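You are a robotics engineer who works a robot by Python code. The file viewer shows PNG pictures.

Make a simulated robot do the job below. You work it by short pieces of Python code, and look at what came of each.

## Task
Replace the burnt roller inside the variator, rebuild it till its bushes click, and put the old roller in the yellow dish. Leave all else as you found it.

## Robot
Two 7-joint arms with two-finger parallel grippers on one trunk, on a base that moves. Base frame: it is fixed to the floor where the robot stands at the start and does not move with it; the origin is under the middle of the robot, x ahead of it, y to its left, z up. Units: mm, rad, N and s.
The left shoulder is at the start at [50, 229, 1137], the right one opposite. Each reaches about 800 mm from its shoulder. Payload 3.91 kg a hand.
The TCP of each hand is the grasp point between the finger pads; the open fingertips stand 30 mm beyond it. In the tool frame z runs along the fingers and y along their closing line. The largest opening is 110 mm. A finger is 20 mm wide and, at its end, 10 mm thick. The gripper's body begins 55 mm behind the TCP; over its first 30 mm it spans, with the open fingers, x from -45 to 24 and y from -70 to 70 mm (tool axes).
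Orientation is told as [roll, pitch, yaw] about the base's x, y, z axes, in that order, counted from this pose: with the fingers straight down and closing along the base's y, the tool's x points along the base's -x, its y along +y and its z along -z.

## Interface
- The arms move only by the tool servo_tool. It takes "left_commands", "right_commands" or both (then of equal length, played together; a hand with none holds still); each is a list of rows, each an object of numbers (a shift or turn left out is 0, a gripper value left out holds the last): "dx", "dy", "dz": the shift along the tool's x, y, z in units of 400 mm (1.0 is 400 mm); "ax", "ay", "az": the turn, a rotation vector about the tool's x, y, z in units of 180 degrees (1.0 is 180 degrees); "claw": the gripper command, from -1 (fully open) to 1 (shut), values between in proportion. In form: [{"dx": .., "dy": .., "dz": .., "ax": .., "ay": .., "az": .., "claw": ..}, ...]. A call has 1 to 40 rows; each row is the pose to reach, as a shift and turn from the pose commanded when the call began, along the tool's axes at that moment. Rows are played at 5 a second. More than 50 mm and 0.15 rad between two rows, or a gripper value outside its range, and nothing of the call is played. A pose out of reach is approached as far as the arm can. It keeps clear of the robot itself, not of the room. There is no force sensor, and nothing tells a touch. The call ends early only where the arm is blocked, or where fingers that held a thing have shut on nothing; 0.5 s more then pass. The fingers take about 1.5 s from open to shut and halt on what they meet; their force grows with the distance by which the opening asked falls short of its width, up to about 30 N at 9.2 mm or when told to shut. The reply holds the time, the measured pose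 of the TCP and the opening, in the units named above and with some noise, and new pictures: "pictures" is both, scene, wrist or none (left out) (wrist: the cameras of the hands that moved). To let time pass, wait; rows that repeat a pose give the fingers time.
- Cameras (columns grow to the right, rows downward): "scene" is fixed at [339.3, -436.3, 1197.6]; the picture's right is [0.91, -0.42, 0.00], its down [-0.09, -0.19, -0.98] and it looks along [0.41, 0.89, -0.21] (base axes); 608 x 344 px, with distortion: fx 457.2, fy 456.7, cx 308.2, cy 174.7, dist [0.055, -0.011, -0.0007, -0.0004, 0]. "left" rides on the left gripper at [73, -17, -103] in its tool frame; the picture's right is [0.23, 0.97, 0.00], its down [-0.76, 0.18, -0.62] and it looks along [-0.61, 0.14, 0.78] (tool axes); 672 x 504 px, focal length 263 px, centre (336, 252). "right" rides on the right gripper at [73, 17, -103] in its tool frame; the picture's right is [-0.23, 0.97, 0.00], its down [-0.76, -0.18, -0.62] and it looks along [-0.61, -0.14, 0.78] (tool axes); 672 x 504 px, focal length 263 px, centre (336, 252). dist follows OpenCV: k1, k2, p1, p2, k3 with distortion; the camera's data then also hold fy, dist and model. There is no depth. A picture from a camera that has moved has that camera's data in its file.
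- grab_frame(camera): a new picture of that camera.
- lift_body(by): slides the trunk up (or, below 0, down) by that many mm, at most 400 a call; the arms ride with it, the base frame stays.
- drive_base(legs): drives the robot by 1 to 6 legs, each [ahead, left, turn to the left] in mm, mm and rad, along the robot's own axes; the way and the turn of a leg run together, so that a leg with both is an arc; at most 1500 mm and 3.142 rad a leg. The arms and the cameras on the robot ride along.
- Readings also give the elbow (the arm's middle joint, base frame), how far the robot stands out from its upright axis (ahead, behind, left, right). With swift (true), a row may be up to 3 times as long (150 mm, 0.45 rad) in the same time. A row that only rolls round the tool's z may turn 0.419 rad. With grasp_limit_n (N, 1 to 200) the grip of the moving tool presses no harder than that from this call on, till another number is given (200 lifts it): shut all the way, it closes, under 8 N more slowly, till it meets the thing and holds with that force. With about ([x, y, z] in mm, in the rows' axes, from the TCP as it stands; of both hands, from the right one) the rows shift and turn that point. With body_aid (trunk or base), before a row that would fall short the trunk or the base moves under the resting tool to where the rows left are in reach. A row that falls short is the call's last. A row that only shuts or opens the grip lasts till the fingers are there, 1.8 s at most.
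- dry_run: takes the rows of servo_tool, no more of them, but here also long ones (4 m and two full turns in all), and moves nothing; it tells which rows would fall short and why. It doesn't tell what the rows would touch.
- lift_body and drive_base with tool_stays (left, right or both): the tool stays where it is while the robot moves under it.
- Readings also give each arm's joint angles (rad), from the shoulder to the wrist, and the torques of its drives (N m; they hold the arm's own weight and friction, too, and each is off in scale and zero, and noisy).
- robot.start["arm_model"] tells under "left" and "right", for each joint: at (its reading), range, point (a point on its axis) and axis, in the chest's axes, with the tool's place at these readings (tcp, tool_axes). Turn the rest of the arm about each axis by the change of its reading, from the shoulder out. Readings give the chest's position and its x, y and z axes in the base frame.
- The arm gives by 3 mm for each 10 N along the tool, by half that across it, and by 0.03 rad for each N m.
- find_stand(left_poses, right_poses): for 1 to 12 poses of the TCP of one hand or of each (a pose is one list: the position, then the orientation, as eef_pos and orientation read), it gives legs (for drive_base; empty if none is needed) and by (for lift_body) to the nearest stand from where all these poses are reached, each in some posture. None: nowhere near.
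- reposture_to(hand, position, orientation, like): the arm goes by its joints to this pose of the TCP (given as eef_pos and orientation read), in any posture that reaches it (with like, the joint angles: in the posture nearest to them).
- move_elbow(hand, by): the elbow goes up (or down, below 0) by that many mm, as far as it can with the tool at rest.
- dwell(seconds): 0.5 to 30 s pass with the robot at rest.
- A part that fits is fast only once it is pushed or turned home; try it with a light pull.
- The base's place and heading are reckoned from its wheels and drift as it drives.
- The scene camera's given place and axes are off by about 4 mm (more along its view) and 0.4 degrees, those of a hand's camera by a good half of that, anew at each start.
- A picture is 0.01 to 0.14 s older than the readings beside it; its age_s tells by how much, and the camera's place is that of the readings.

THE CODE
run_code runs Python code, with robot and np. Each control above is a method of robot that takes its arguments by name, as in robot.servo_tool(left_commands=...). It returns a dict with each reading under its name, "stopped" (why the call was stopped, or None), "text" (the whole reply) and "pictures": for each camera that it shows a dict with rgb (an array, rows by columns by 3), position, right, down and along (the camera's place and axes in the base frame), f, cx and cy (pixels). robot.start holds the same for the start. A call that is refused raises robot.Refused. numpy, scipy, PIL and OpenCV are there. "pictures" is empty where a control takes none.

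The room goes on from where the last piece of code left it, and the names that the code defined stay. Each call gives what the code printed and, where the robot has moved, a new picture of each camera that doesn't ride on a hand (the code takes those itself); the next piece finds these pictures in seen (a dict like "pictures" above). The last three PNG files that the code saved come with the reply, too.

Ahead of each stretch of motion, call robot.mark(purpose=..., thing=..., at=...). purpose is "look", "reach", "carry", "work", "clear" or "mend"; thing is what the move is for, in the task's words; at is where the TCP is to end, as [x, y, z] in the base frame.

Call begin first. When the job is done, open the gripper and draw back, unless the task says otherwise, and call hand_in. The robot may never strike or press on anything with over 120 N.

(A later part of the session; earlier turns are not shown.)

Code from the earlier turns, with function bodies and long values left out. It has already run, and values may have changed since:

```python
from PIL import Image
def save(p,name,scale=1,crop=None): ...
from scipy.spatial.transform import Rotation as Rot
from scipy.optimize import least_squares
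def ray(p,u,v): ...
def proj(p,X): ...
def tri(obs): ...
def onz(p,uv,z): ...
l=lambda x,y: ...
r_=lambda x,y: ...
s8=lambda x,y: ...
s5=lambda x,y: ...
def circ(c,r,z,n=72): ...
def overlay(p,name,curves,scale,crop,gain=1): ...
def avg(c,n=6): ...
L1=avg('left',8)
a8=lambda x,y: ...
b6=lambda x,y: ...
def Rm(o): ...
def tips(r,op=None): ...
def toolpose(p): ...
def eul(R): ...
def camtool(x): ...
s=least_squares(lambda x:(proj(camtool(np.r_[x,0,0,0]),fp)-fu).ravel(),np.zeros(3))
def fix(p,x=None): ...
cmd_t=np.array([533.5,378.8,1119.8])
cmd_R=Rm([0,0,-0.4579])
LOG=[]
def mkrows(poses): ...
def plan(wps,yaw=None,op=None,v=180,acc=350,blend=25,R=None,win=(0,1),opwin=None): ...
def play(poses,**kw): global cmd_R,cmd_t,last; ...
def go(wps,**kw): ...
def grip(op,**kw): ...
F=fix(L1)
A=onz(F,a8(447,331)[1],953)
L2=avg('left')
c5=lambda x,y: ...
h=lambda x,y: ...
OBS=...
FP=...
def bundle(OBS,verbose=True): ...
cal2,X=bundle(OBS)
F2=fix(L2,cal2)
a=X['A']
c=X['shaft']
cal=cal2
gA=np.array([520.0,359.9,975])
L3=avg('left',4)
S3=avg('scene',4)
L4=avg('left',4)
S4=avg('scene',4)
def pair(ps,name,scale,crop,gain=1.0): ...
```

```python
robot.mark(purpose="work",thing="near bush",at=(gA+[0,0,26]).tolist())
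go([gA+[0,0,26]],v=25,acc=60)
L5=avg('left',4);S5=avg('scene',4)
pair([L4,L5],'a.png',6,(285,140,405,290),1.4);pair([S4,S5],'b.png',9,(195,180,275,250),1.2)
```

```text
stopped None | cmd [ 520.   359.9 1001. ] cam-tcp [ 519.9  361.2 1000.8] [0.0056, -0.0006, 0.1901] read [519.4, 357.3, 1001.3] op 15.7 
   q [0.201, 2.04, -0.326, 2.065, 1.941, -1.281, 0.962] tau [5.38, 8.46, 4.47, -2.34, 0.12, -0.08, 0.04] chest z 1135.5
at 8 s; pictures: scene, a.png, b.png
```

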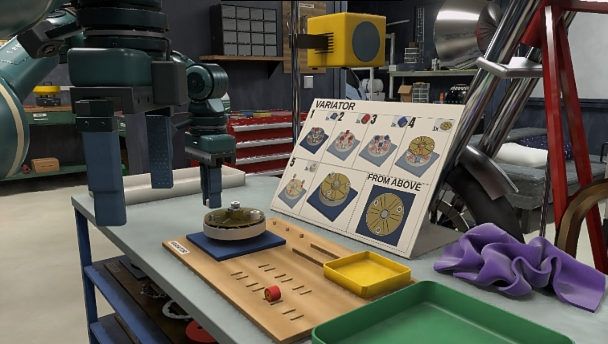

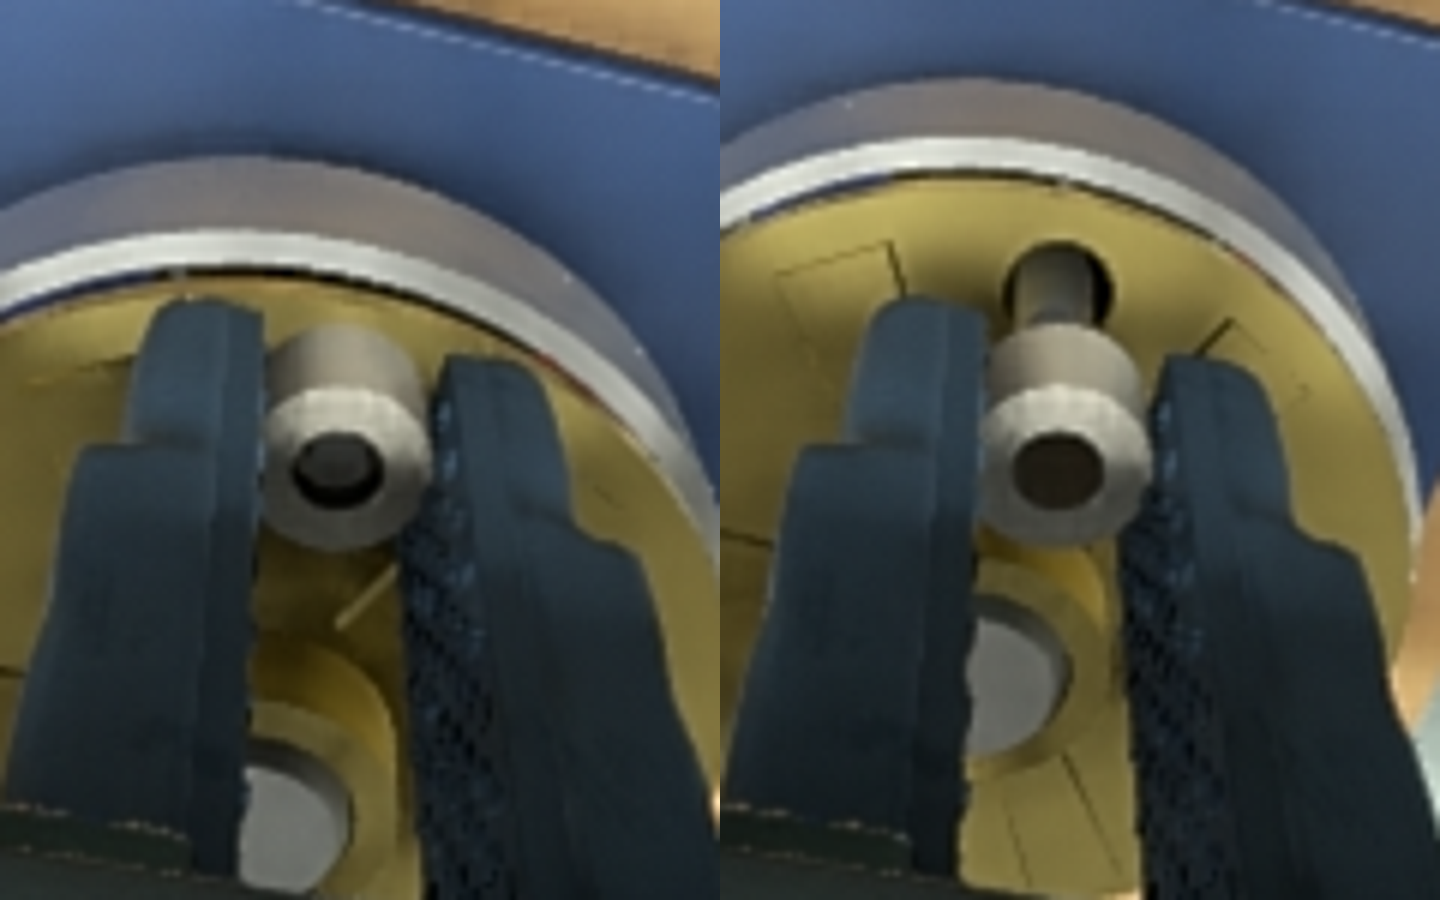

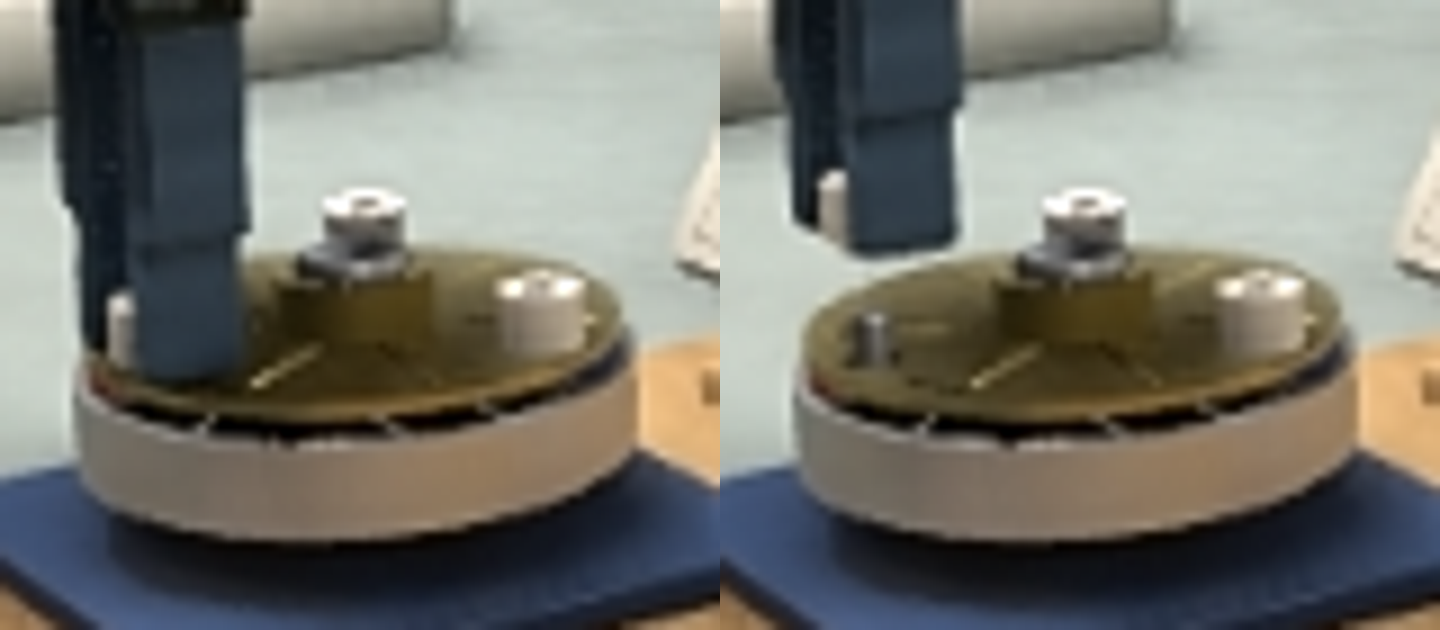

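```python
O=np.array([439.7,435.5,0]);ex=np.array([0.983,0.184,0]);ey=np.array([-0.184,0.983,0]);ez=np.array([0,0,1.])
bd=lambda x,y,z:O+x*ex+y*ey+z*ez
robot.mark(purpose="carry",thing="near bush",at=bd(20,-125,921).tolist())
go([bd(20,-125,1001),bd(20,-125,928)],v=140,blend=22)
L6=avg('left',4);S6=avg('scene',4)
save(L6,'a.png',2);save(S6,'b.png',9,(160,200,290,300));save(L5,'c.png',2)
```

```text
stopped None | cmd [482.4 316.3 928. ] cam-tcp [483.  316.3 926.5] [0.0039, 0.0019, 0.1893] read [482.2, 313.8, 928.2] op 15.7 
   q [-0.045, 1.963, -0.246, 2.246, 1.717, -1.11, 1.246] tau [5.25, 7.32, 4.11, -0.68, 0.0, -0.01, 0.06] chest z 1135.9
at 10 s; pictures: scene, a.png, b.png, c.png
```

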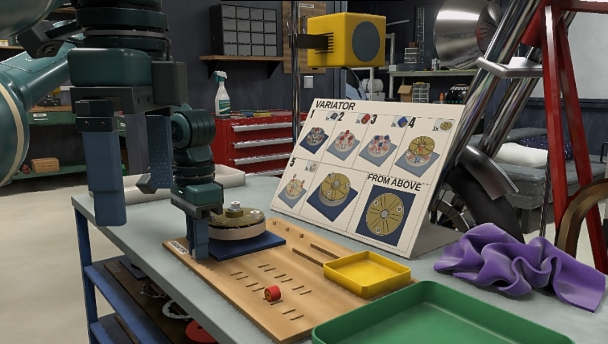

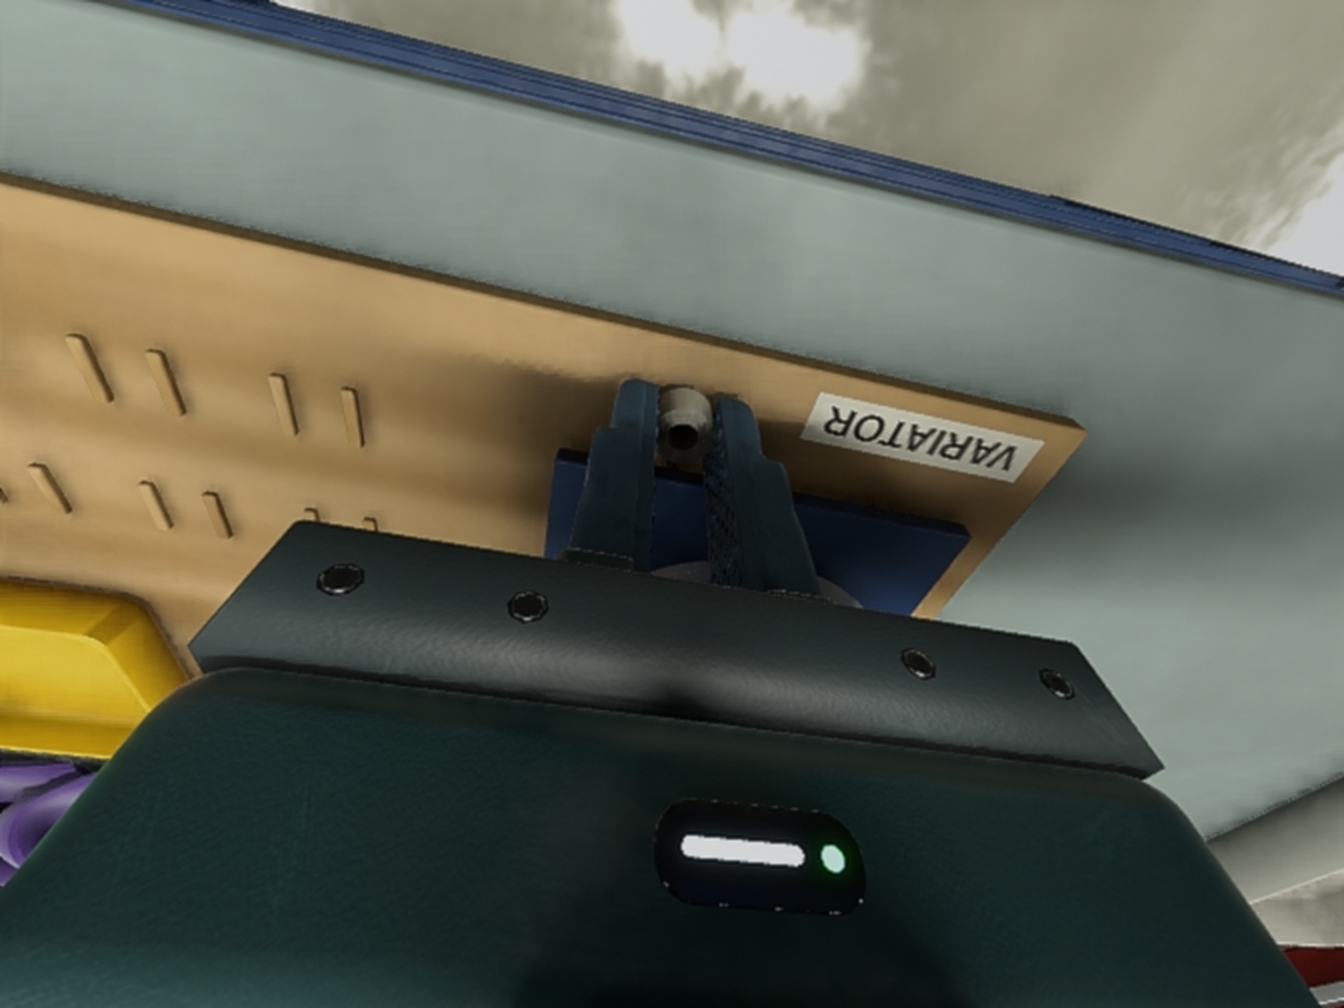

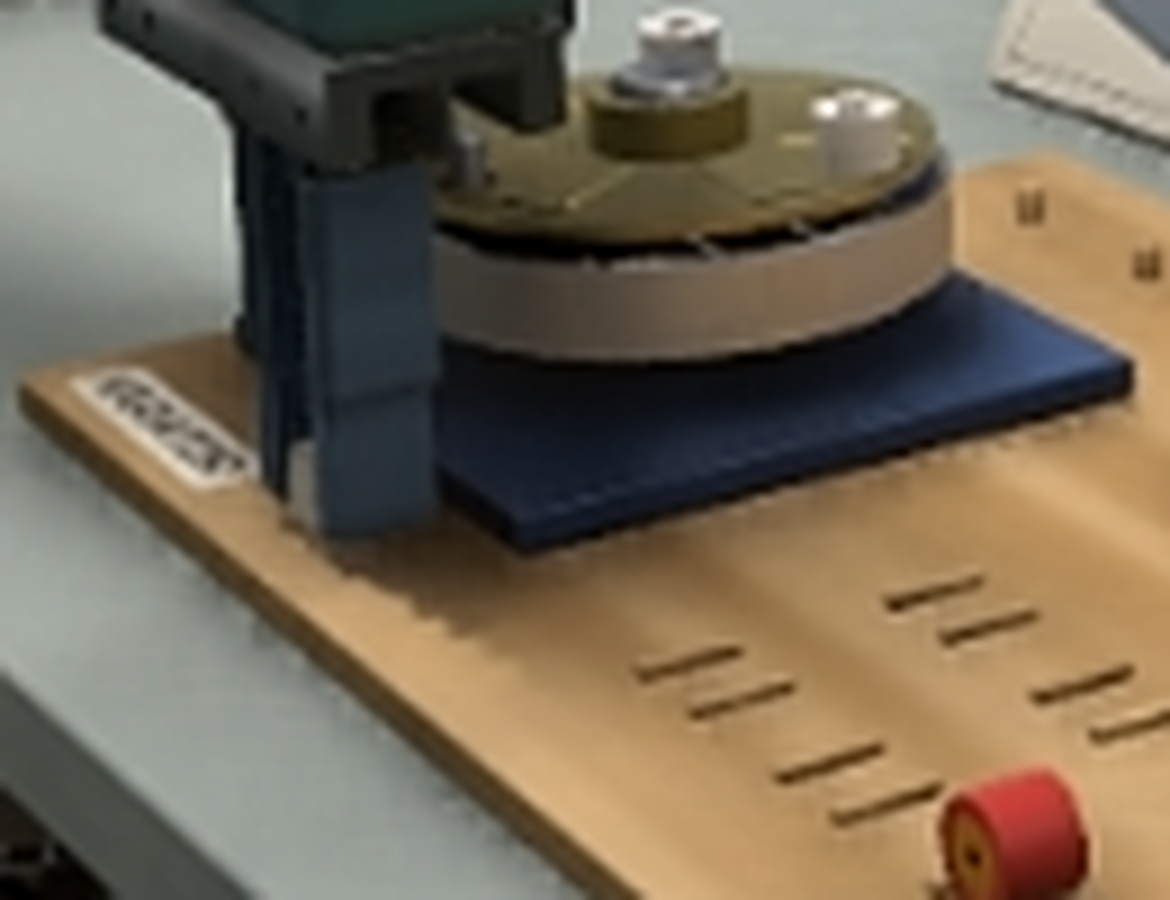

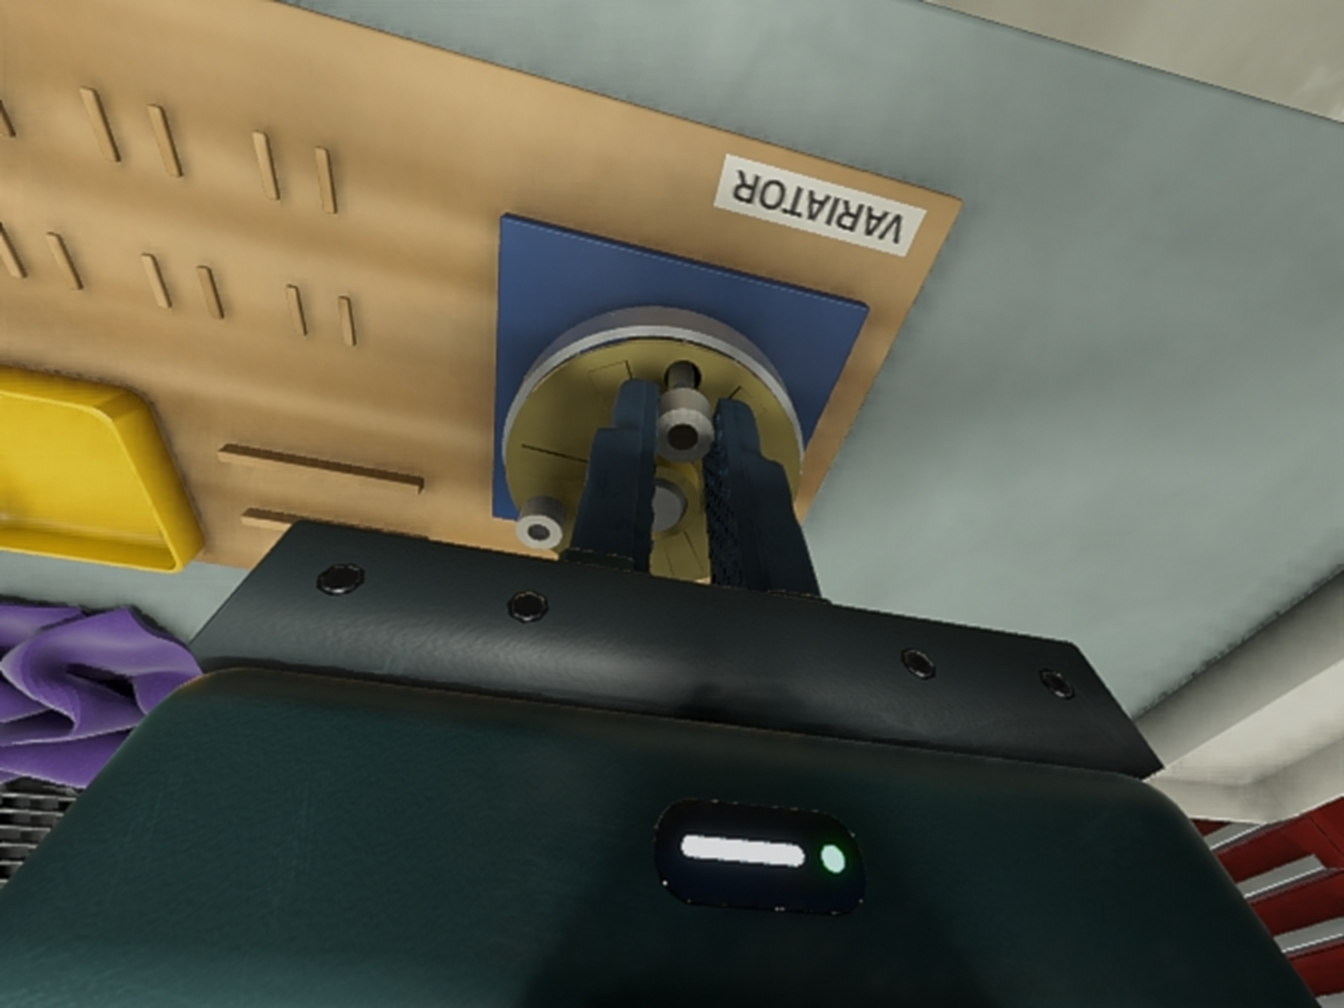

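```python
for n,uv in dict(boardNL=h(1087,431),lab1=h(1044,441),lab2=h(1013,483),lab3=h(821,392),lab4=h(800,439),blueNR=h(555,459),blueNL=h(971,537)).items(): OBS[n].append((L6,uv))
for n,uv in dict(boardNL=h(963,201),lab1=h(926,209),lab2=h(904,257),lab3=h(727,154),lab4=h(714,207),blueNR=h(499.5,218),blueNL=h(868.5,309),blueFR=h(492,517.5)).items(): OBS[n].append((L5,uv))
OBS['C']=[(L1,a8(414,914)[1]),(L5,h(538.5,532))]
OBS['A'].append((L3,(285+337/6,160+347/6)));OBS['shaft'].append((L3,(285+237/6,160+714/6)))
cal2,X=bundle(OBS)
```

```text
cal [0.3261, -3.5826, -2.1304, 0.0018, 0.0037, -0.0095] cost 102.31680989727028
A [518.9 359.7 955.7] [[-0.2, 0.1], [0.4, 0.5], [-0.3, -0.4]]
shaft [563.2 368.8 957.9] [[0.1, -0.2], [0.1, 0.1], [-0.2, -0.0]]
B [578.  411.3 955. ] [[-0.0, 0.0], [0.0, -0.0]]
blueNR [509.  286.5 898.8] [[0.2, 0.4], [1.3, 0.5], [-0.0, 0.1], [-1.1, -0.9]]
blueFR [644.6 314.6 900.4] [[-0.0, 0.1], [0.8, 0.5], [-0.7, -0.5]]
blueNL [481.4 424.  898.9] [[0.4, 0.1], [0.5, -0.2], [0.2, 0.2], [-0.9, -0.2]]
boardNL [437.4 435.4 888.8] [[0.4, -0.6], [0.3, 0.4], [0.5, 0.1], [-1.5, -0.4]]
lab1 [445.1 424.4 890.4] [[0.1, -0.9], [0.3, 0.7], [0.5, -0.1], [-1.5, -0.1]]
lab2 [461.  427.8 890.7] [[0.1, 0.2], [0.5, 0.5], [0.5, -0.3], [-1.1, -0.4]]
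lab3 [459.9 350.8 890.9] [[0.3, 0.6], [1.1, 0.4], [0.3, -0.0], [-1.4, -0.8]]
lab4 [476.  354.3 890.5] [[0.2, -0.2], [0.5, 0.8], [0.4, -0.1], [-1.2, -0.6]]
C [591.7 335.7 957.2] [[0.4, -0.4], [-0.4, 0.1]]
[ 2.9 -0.8  1.7  0.3 -1.1  1.  -1.9  1.4 -0.5 -0.1 -2.   2.9  1.4 -0.2]
at 10 s; pictures: none, as the robot has not moved
```

```python
L1['cmd']=np.array([533.5,378.8,1119.8])
for p,i in ((L2,0),(L3,1),(L4,2),(L5,3),(L6,4)): p['cmd']=LOG[i]['cmd']
def look(n=4):
    p=avg('left',n);p['cmd']=cmd_t.copy();return p
def fix(p,x=None,d=None):
    x=cal if x is None else x
    d=p.get('d',np.zeros(6)) if d is None else d
    t,R=toolpose(p);t=p['cmd']+d[:3];R=Rot.from_rotvec(d[3:]).as_matrix()@R
    c=camtool(x);q=dict(p)
    q['position']=t+R@c['position'];q['t']=t;q['R']=R
    for k in ('right','down','along'): q[k]=R@c[k]
    return q
FP=[f for f in FP if f[0]!=[-10,16.1,30]]
def bundle(OBS,verbose=True):
    names=list(OBS);X0=np.array([tri([(fix(p),uv) for p,uv in OBS[n]])[0] for n in names])
    views={id(p):p for n in names for p,_ in OBS[n]};ids=list(views);nv=len(ids)
    def res(x):
        out=[x[:3]/2.5,x[3:6]/0.004];D=x[6:6+6*nv].reshape(-1,6);X=x[6+6*nv:].reshape(-1,3)
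        out+=[(D[:,:3]/0.5).ravel(),(D[:,3:]/0.001).ravel()]
        cache={i:fix(views[i],x[:6],d) for i,d in zip(ids,D)}
        for n,Xi in zip(names,X):
            for p,uv in OBS[n]: out.append((proj(cache[id(p)],Xi)[0]-uv)/0.35)
        c=camtool(x[:6])
        for P_,uv in FP: out.append((proj(c,np.array(P_,float))[0]-uv)/1.0)
        return np.concatenate(out)
    s=least_squares(res,np.r_[cal,np.zeros(6*nv),X0.ravel()],x_scale='jac')
    print('cal',np.round(s.x[:6],4).tolist(),'cost',s.cost)
    for i,d in zip(ids,s.x[6:6+6*nv].reshape(-1,6)): views[i]['d']=d;print(' view',views[i]['cmd'],np.round(d[:3],2).tolist())
    X=dict(zip(names,s.x[6+6*nv:].reshape(-1,3)))
    if verbose:
        for n in names: print(n,X[n],np.round(max(np.abs(proj(fix(p,s.x[:6]),X[n])[0]-uv).max() for p,uv in OBS[n]),2))
        print(s.fun[-2*len(FP):])
    return s.x[:6],X
cal,X=bundle(OBS)
# bush in the hand
ct=camtool(cal);ct['rgb']=L5['rgb']
for z in (19,20,21): print(onz(ct,(285+338/6,140+467/6),z))
b=onz(ct,(285+338/6,140+467/6),975-X['A'][2])
overlay(ct,'a.png',[circ(b,9,b[2]),circ(b,9,b[2]+12)],16,(315,180,370,240),1.4)
```

```text
cal [-0.2629, -2.3919, 0.0617, 0.0008, 0.0014, 0.0015] cost 17.749397334311862
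 view [ 533.5  378.8 1119.8] [-0.22, 0.24, 0.03]
 view [ 520.7  359.9 1000. ] [0.13, -0.32, -0.21]
 view [520.  359.9 975. ] [0.23, 0.19, 0.25]
 view [482.4 316.3 928. ] [0.11, 0.19, -0.01]
 view [ 520.   359.9 1001. ] [-0.26, -0.3, -0.05]
A [519.3 360.  954.6] 0.05
shaft [563.4 368.5 957.2] 0.3
B [578.3 410.6 954.9] 0.1
blueNR [508.6 287.2 899. ] 0.35
blueFR [644.7 313.3 899.2] 0.2
blueNL [482.7 423.7 899.4] 0.53
boardNL [439.2 435.5 889.3] 0.34
lab1 [446.8 424.5 890.9] 0.68
lab2 [462.6 427.8 891.2] 0.37
lab3 [460.7 351.5 891.2] 0.67
lab4 [476.7 354.7 890.9] 0.26
C [592.8 334.3 954.7] 0.08
[ 0.5 -0.5 -0.   1.1  0.2 -0.  -0.6  0.9 -0.5 -0.7  0.3 -0.4]
[ 1.9 -0.1 19. ]
[ 1.4  0.  20. ]
[ 0.8  0.2 21. ]
at 10 s; pictures: a.png
```

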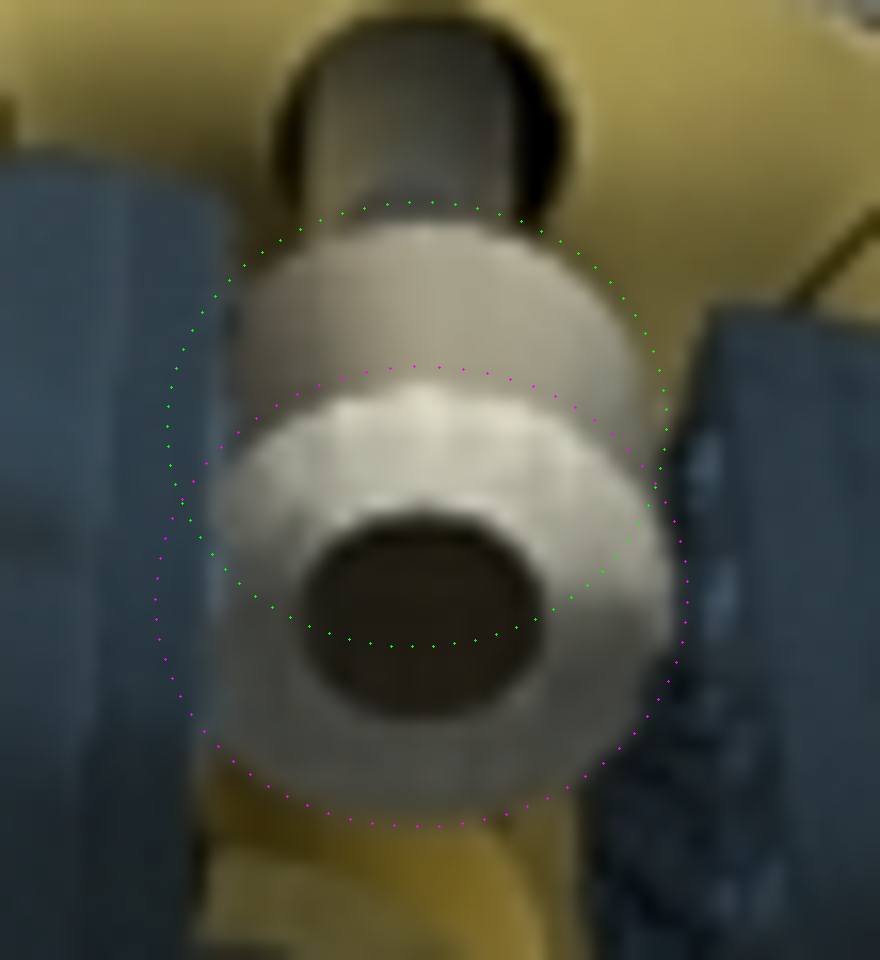

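```python
pA=bd(20,-125,922.2)
go([pA],v=30,acc=100)
L7=look()
robot.mark(purpose="clear",thing="near bush",at=pA.tolist())
grip(30)
L8=look()
gC=np.array([592.8,334.3,975]);yC=-0.15
robot.mark(purpose="reach",thing="right bush",at=gC.tolist())
go([bd(20,-125,1008),gC+[0,0,33],gC+[0,0,18]],yaw=yC,win=(0.2,0.9),blend=25)
L9=look()
pair([L6,L7,L8],'a.png',5,(300,170,390,260),1.4);save(L9,'b.png',2)
overlay(fix(L9),'c.png',[circ(X['C'],8.5,X['C'][2]),circ(X['shaft'],11,X['shaft'][2])],6,(280,100,480,260),1.3)
```

```text
stopped None | cmd [482.4 316.3 922.2] cam-tcp [481.8 316.8 925.2] [0.0052, -0.0006, 0.1892] read [481.5, 314.4, 923.0] op 15.7 
   q [-0.058, 1.957, -0.243, 2.246, 1.703, -1.107, 1.253] tau [4.03, 6.13, 3.24, -0.89, 0.03, 0.27, 0.07] chest z 1136.0
stopped None | cmd [482.4 316.3 922.2] cam-tcp [481.7 316.9 922.3] [0.0054, -0.0017, 0.1882] read [481.6, 314.5, 922.1] op 29.4 
   q [-0.061, 1.955, -0.244, 2.246, 1.698, -1.105, 1.255] tau [5.0, 6.71, 3.65, -0.78, 0.06, 0.45, 0.04] chest z 1135.8
stopped None | cmd [592.8 334.3 993. ] cam-tcp [592.4 333.2 992. ] [-0.0017, 0.004, -0.1478] read [592.0, 333.1, 992.3] op 29.8 
   q [-0.34, 2.03, 0.147, 1.784, 1.963, -1.279, 0.578] tau [8.82, 7.54, 4.68, -1.66, 0.01, 0.06, 0.05] chest z 1135.8
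at 13 s; pictures: scene, a.png, b.png, c.png
```

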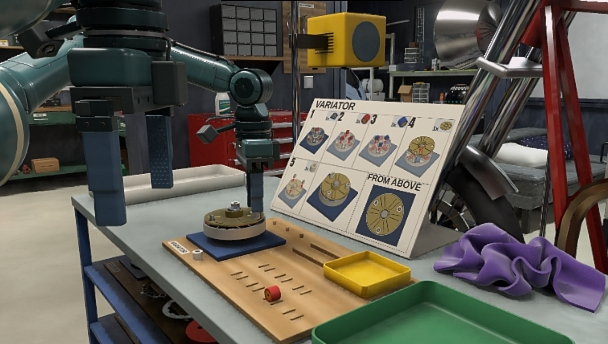

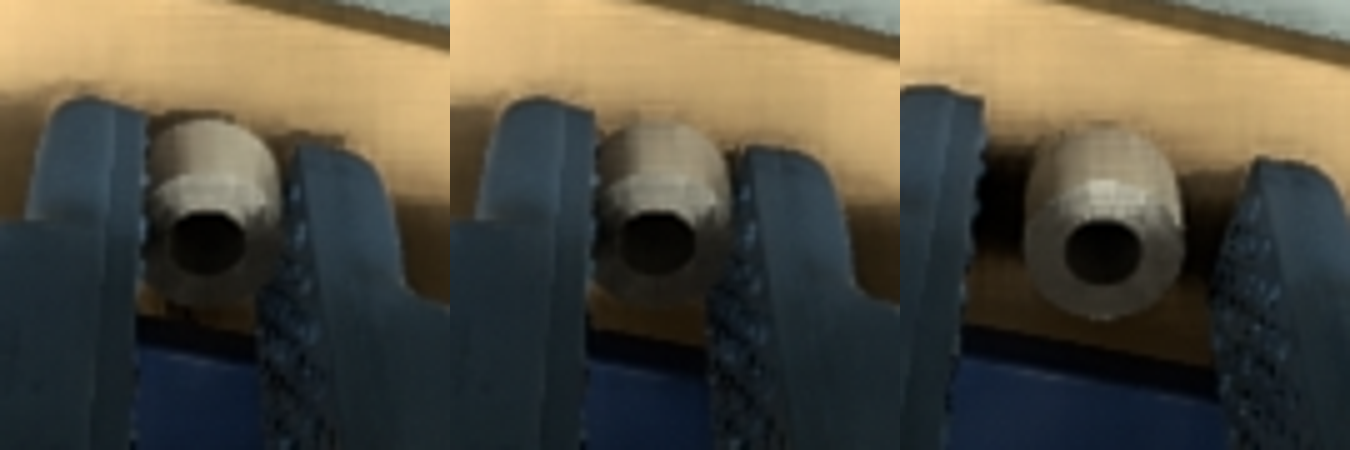

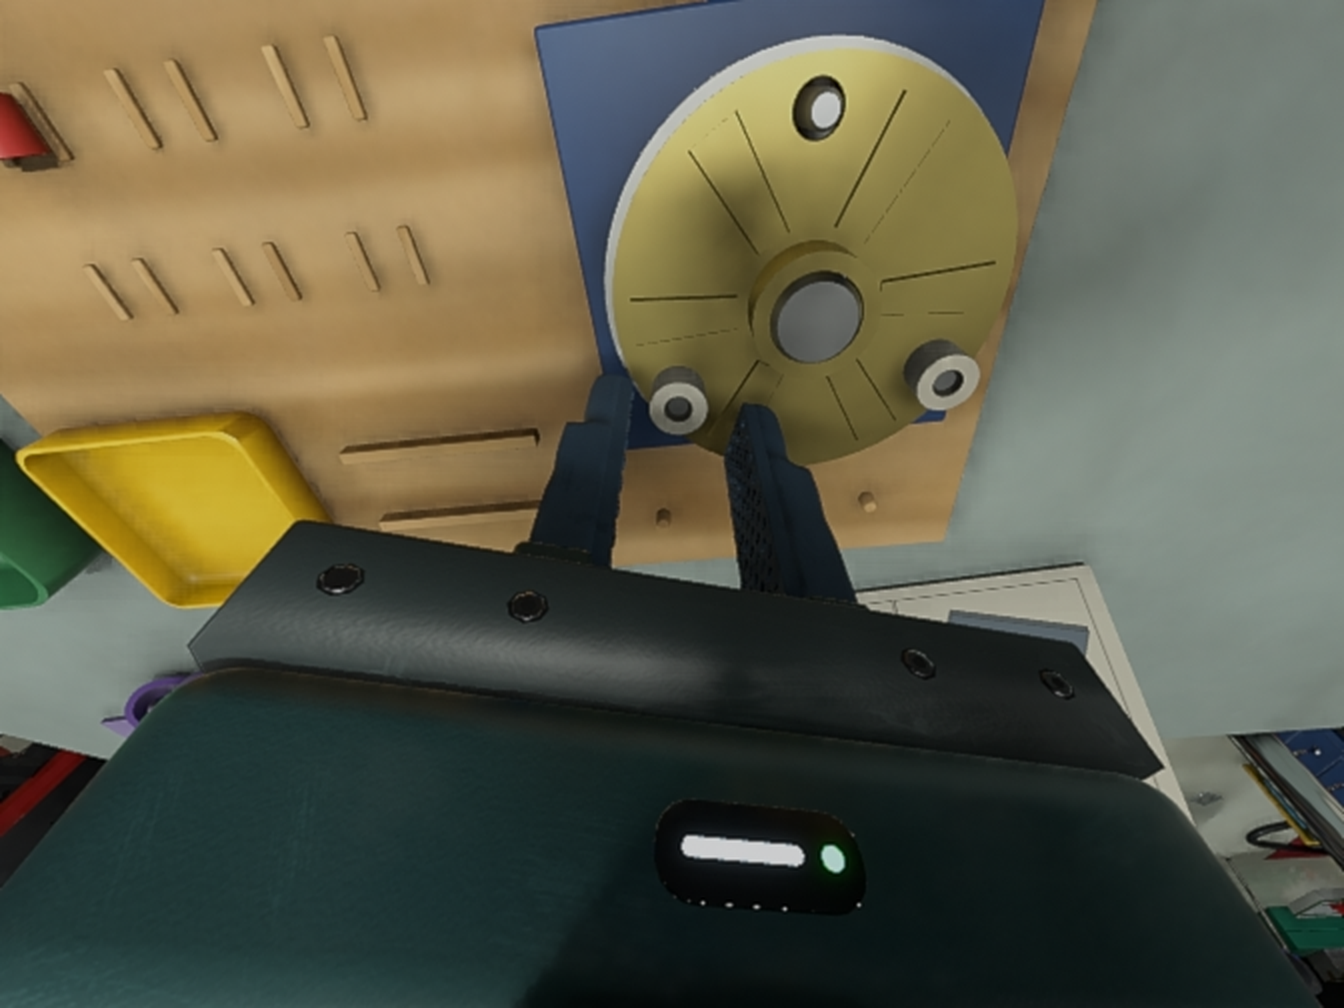

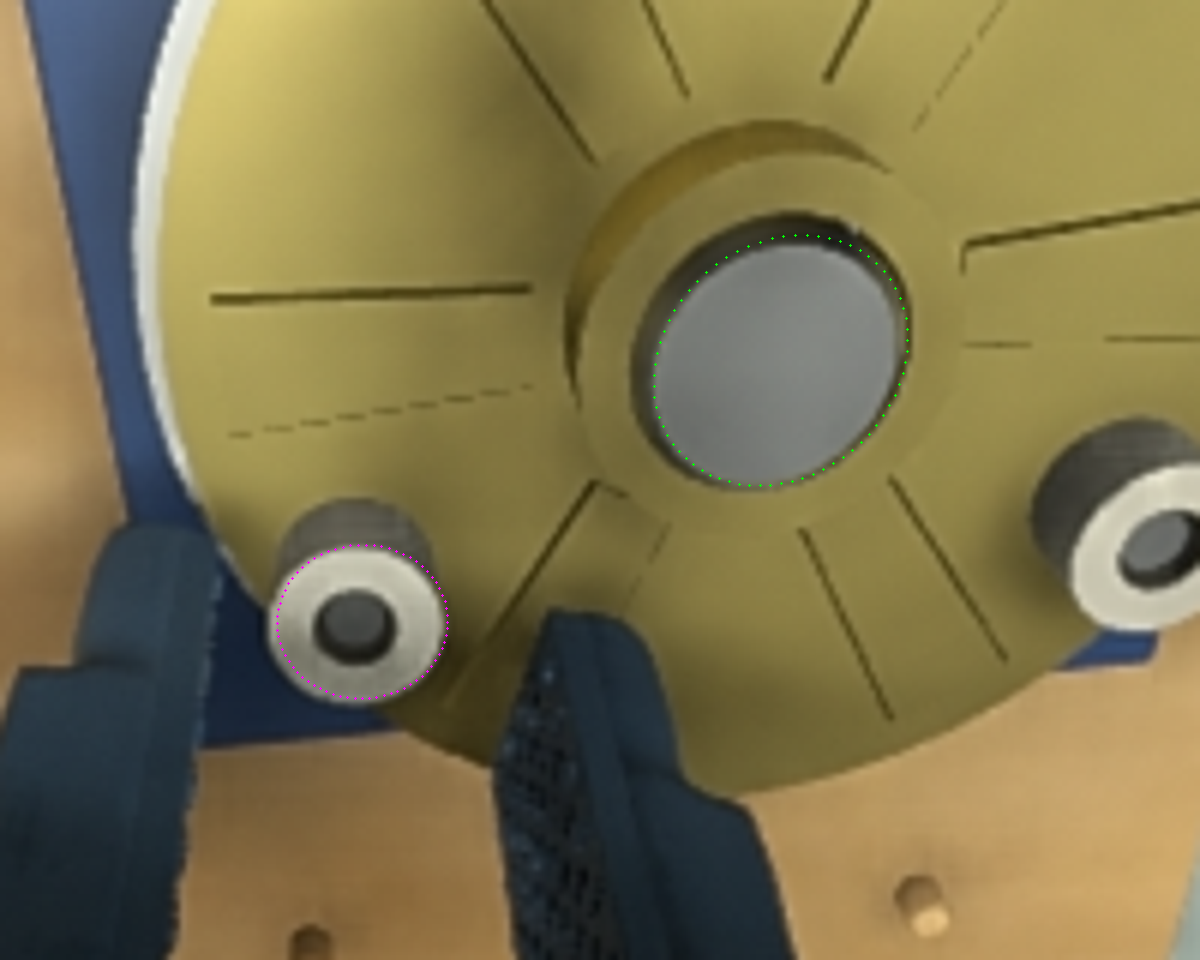

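```python
print(onz(fix(L9),(280+356/6,100+626/6),954.7))
gC=np.array([592.9,333.8,975])
go([gC],v=60,acc=200)
grip(0)
LC0=look()
robot.mark(purpose="work",thing="right bush",at=(gC+[0,0,26]).tolist())
go([gC+[0,0,26]],v=30,acc=70)
LC1=look()
pair([LC0,LC1],'a.png',6,(285,140,405,290),1.4)
```

```text
[593.  333.7 954.7]
stopped None | cmd [592.9 333.8 975. ] cam-tcp [594.2 332.8 975.5] [-0.0004, 0.0034, -0.1474] read [593.4, 333.3, 974.7] op 29.8 
   q [-0.38, 2.021, 0.143, 1.791, 1.941, -1.239, 0.586] tau [7.23, 7.21, 4.54, -1.83, -0.02, 0.14, 0.11] chest z 1135.8
stopped None | cmd [592.9 333.8 975. ] cam-tcp [593.1 334.4 974.5] [0.0013, 0.0024, -0.1458] read [591.7, 331.9, 975.4] op 15.8 
   q [-0.38, 2.021, 0.143, 1.792, 1.941, -1.237, 0.588] tau [7.78, 8.39, 4.25, -2.4, -0.25, -0.27, 0.05] chest z 1135.7
stopped None | cmd [ 592.9  333.8 1001. ] cam-tcp [594.2 333.9 999.9] [0.0015, 0.0016, -0.1469] read [593.2, 333.0, 1000.8] op 15.8 
   q [-0.33, 2.035, 0.155, 1.775, 1.974, -1.3, 0.572] tau [8.32, 7.28, 4.55, -1.94, 0.14, -0.05, 0.01] chest z 1135.8
at 16 s; pictures: scene, a.png
```

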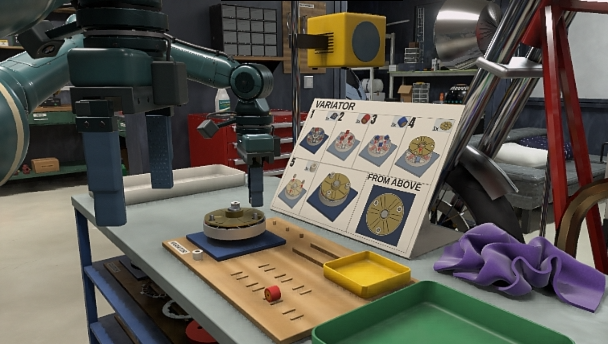

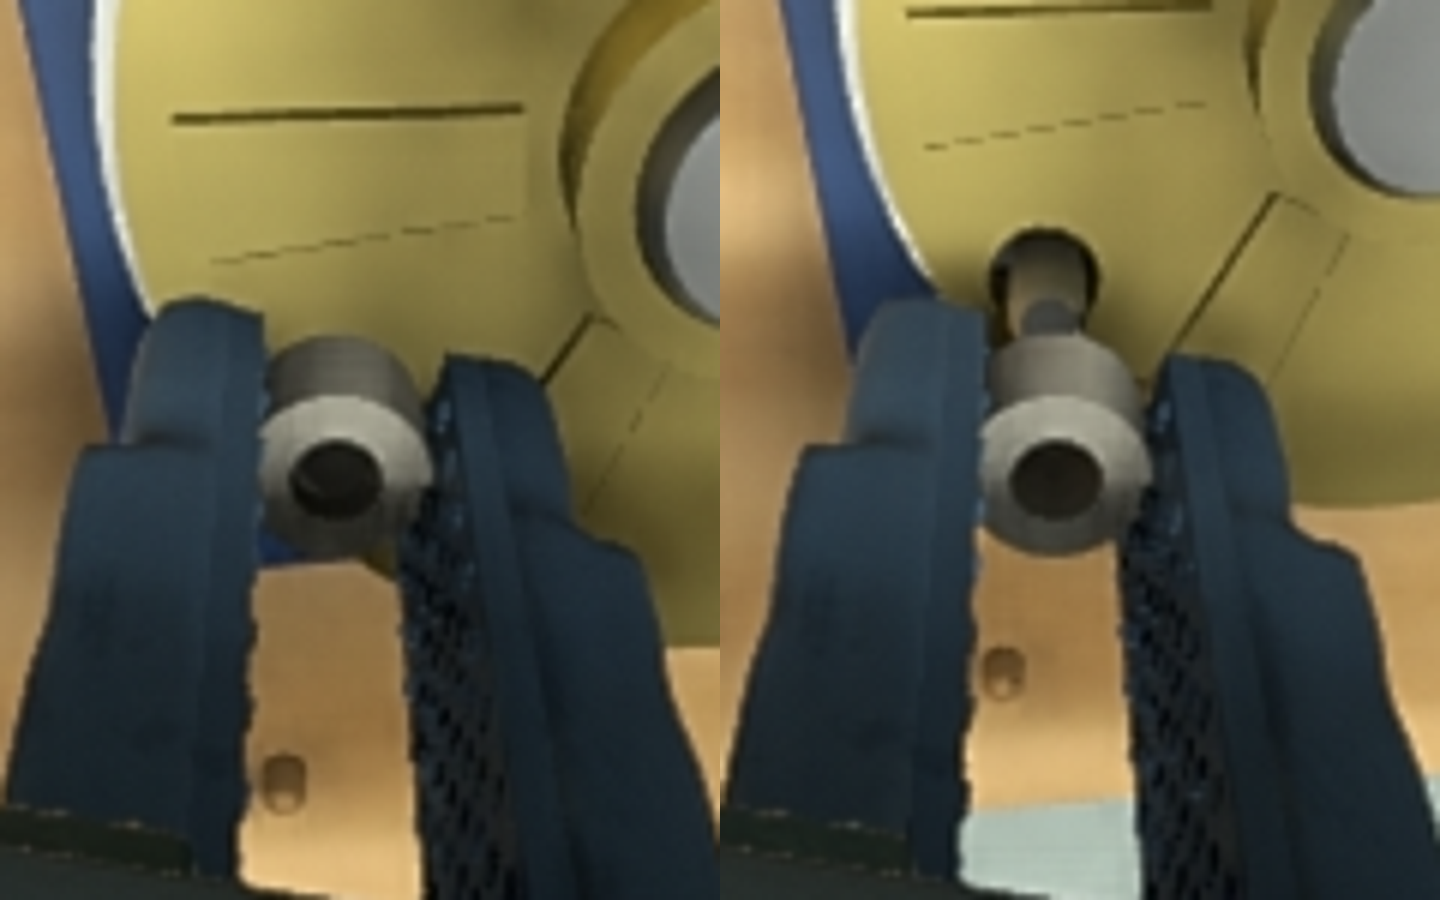

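```python
def slow_end(poses,end,n=2):
    t0,R,op=poses[-1]
    return poses+[(t0+(end-t0)*f,R,op) for f in np.sin(np.linspace(0,np.pi/2,n+1)[1:])]
pC=bd(20,-230,923.2)
robot.mark(purpose="carry",thing="right bush",at=pC.tolist())
play(slow_end(plan([bd(20,-230,1001),pC+[0,0,4]],yaw=0.19,win=(0,0.7),blend=35),pC))
LC2=look()
robot.mark(purpose="clear",thing="right bush",at=pC.tolist())
grip(30)
LC3=look()
gB=np.array([578.3,410.6,975]);yB=0.55
robot.mark(purpose="reach",thing="far bush",at=gB.tolist())
go([bd(20,-230,1008),gB+[0,0,33],gB+[0,0,18]],yaw=yB,win=(0.2,0.9),blend=35)
LB9=look()
pair([LC1,LC2,LC3],'a.png',5,(300,170,390,260),1.4);save(LB9,'b.png',2)
overlay(fix(LB9),'c.png',[circ(X['B'],8.5,X['B'][2]),circ(X['shaft'],11,X['shaft'][2])],6,(200,100,400,260),1.3)
```

```text
stopped None | cmd [501.7 213.1 923.2] cam-tcp [501.8 213.8 925. ] [0.0015, -0.0052, 0.1941] read [502.1, 212.4, 923.3] op 15.7 
   q [-0.639, 2.292, 0.304, 2.14, 1.871, -0.911, 1.461] tau [7.31, 3.73, 2.54, -0.8, 0.16, 0.26, 0.06] chest z 1135.7
stopped None | cmd [501.7 213.1 923.2] cam-tcp [502.3 212.3 922.2] [0.0021, -0.0033, 0.1908] read [500.6, 212.0, 921.9] op 30.5 
   q [-0.644, 2.293, 0.302, 2.142, 1.866, -0.906, 1.464] tau [9.25, 2.96, 3.22, -1.46, -0.01, 0.1, 0.1] chest z 1135.5
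stopped None | cmd [578.3 410.6 993. ] cam-tcp [578.4 409.  991.7] [0.0004, -0.0013, 0.5493] read [577.1, 409.4, 992.2] op 30.5 
   q [0.11, 1.941, -0.284, 1.787, 1.902, -1.339, 1.11] tau [5.79, 9.65, 5.14, -1.98, -0.02, 0.05, 0.07] chest z 1135.5
at 22 s; pictures: scene, a.png, b.png, c.png
```

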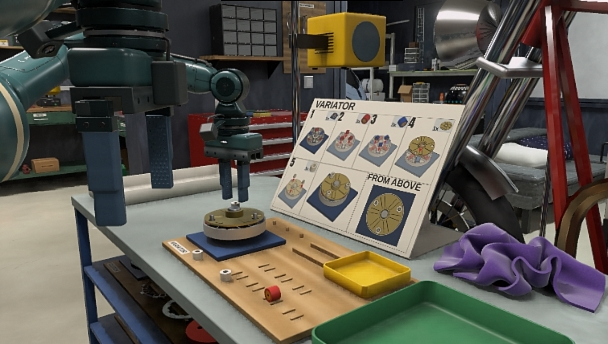

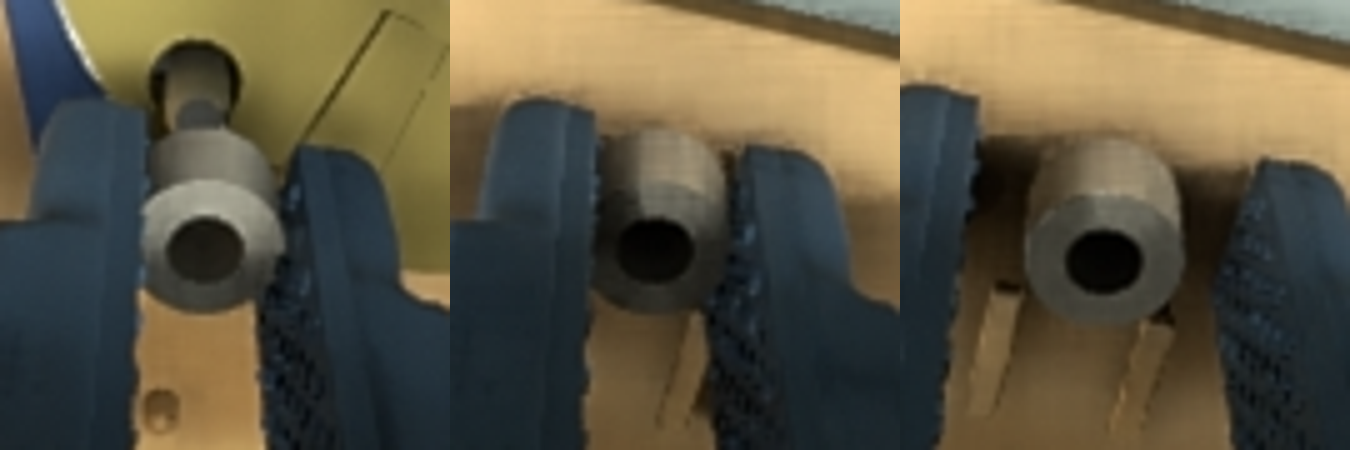

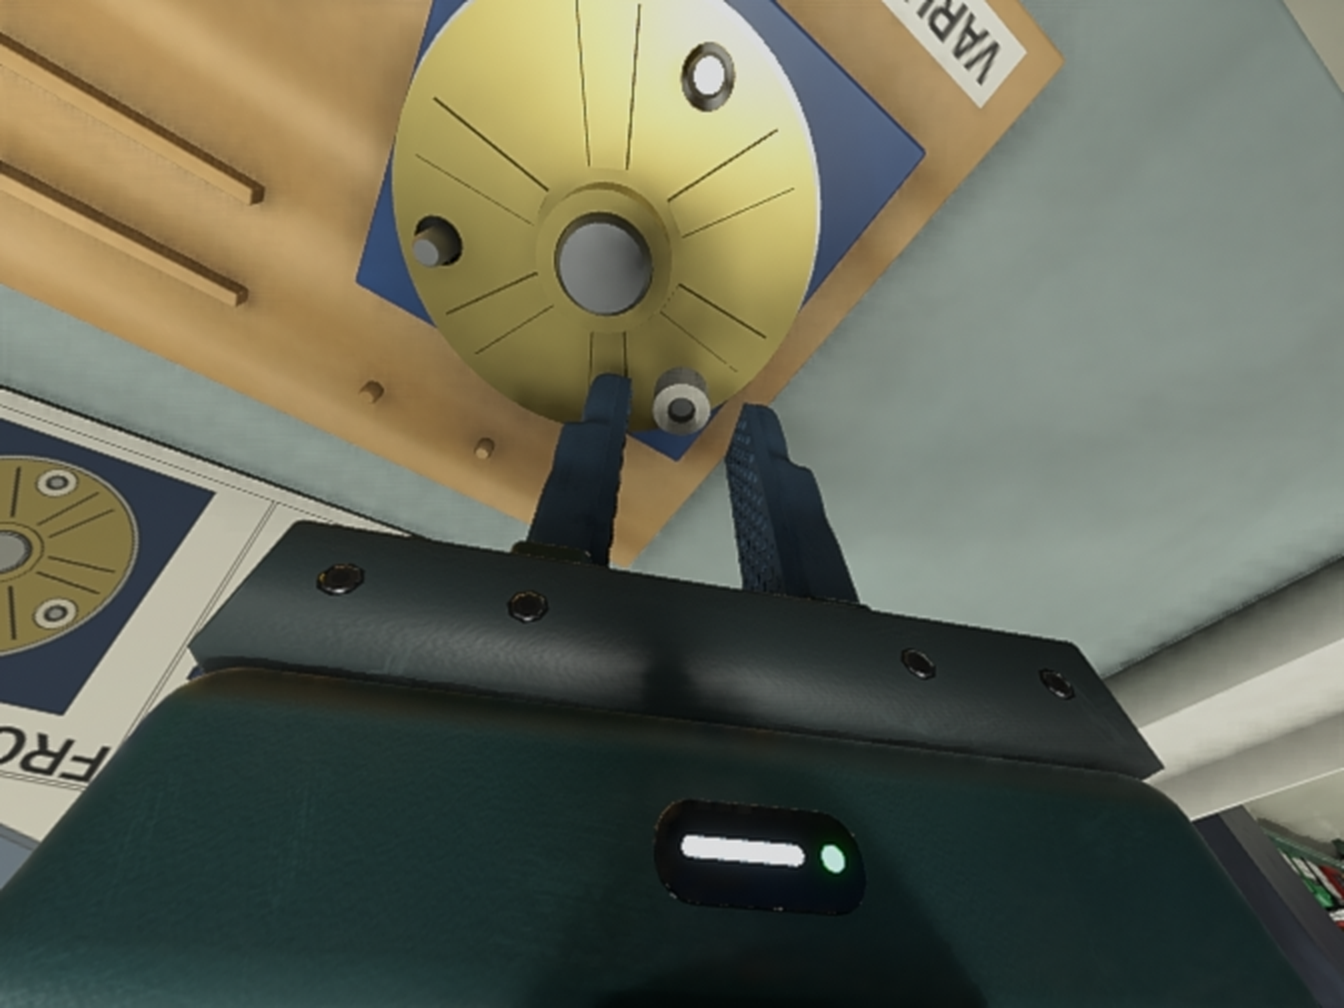

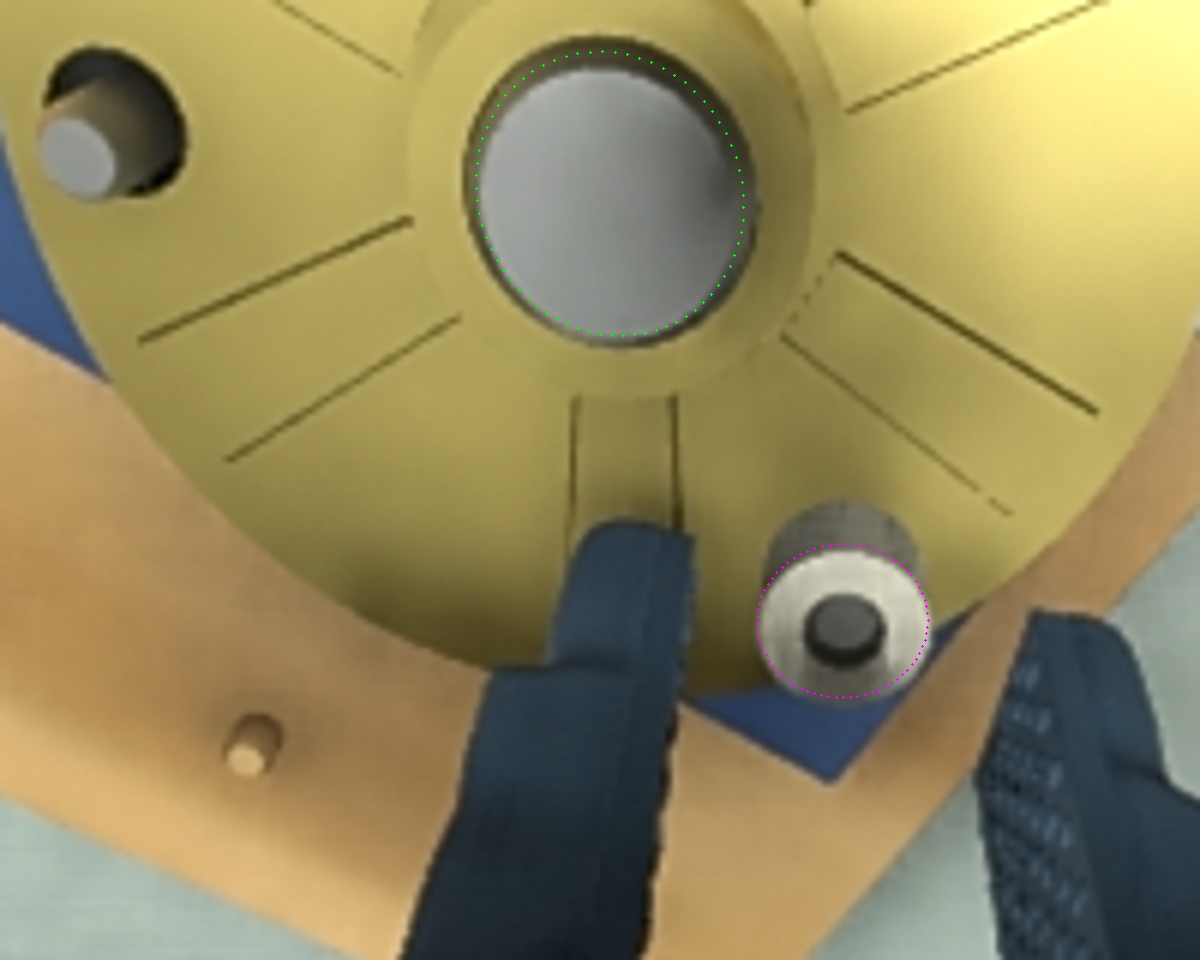

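```python
print(onz(fix(LB9),(200+844/6,100+629/6),954.7))
gB=np.array([578.6,410.9,975])
go([gB],v=60,acc=200)
grip(0)
LB0=look()
robot.mark(purpose="work",thing="far bush",at=(gB+[0,0,28]).tolist())
go([gB+[0,0,28]],v=30,acc=70)
LB1=look()
pair([LB0,LB1],'a.png',6,(285,140,405,290),1.4)
```

```text
[578.7 411.3 954.7]
stopped None | cmd [578.6 410.9 975. ] cam-tcp [578.8 410.2 974.8] [0.0008, -0.0024, 0.5469] read [577.7, 409.5, 974.0] op 30.5 
   q [0.091, 1.916, -0.3, 1.792, 1.871, -1.307, 1.119] tau [6.04, 9.51, 4.72, -1.53, -0.01, 0.12, 0.09] chest z 1135.5
stopped None | cmd [578.6 410.9 975. ] cam-tcp [578.7 410.2 974.8] [0.0009, -0.0025, 0.5465] read [577.6, 409.5, 974.0] op 15.9 
   q [0.093, 1.916, -0.302, 1.794, 1.871, -1.307, 1.119] tau [6.52, 10.02, 4.98, -1.55, 0.1, 0.03, 0.02] chest z 1135.5
stopped None | cmd [ 578.6  410.9 1003. ] cam-tcp [ 578.4  411.9 1003.6] [0.0002, -0.0011, 0.5492] read [578.3, 410.1, 1001.4] op 15.9 
   q [0.119, 1.946, -0.269, 1.778, 1.913, -1.367, 1.105] tau [6.44, 10.39, 4.58, -2.03, 0.11, -0.07, 0.0] chest z 1135.5
at 26 s; pictures: scene, a.png
```

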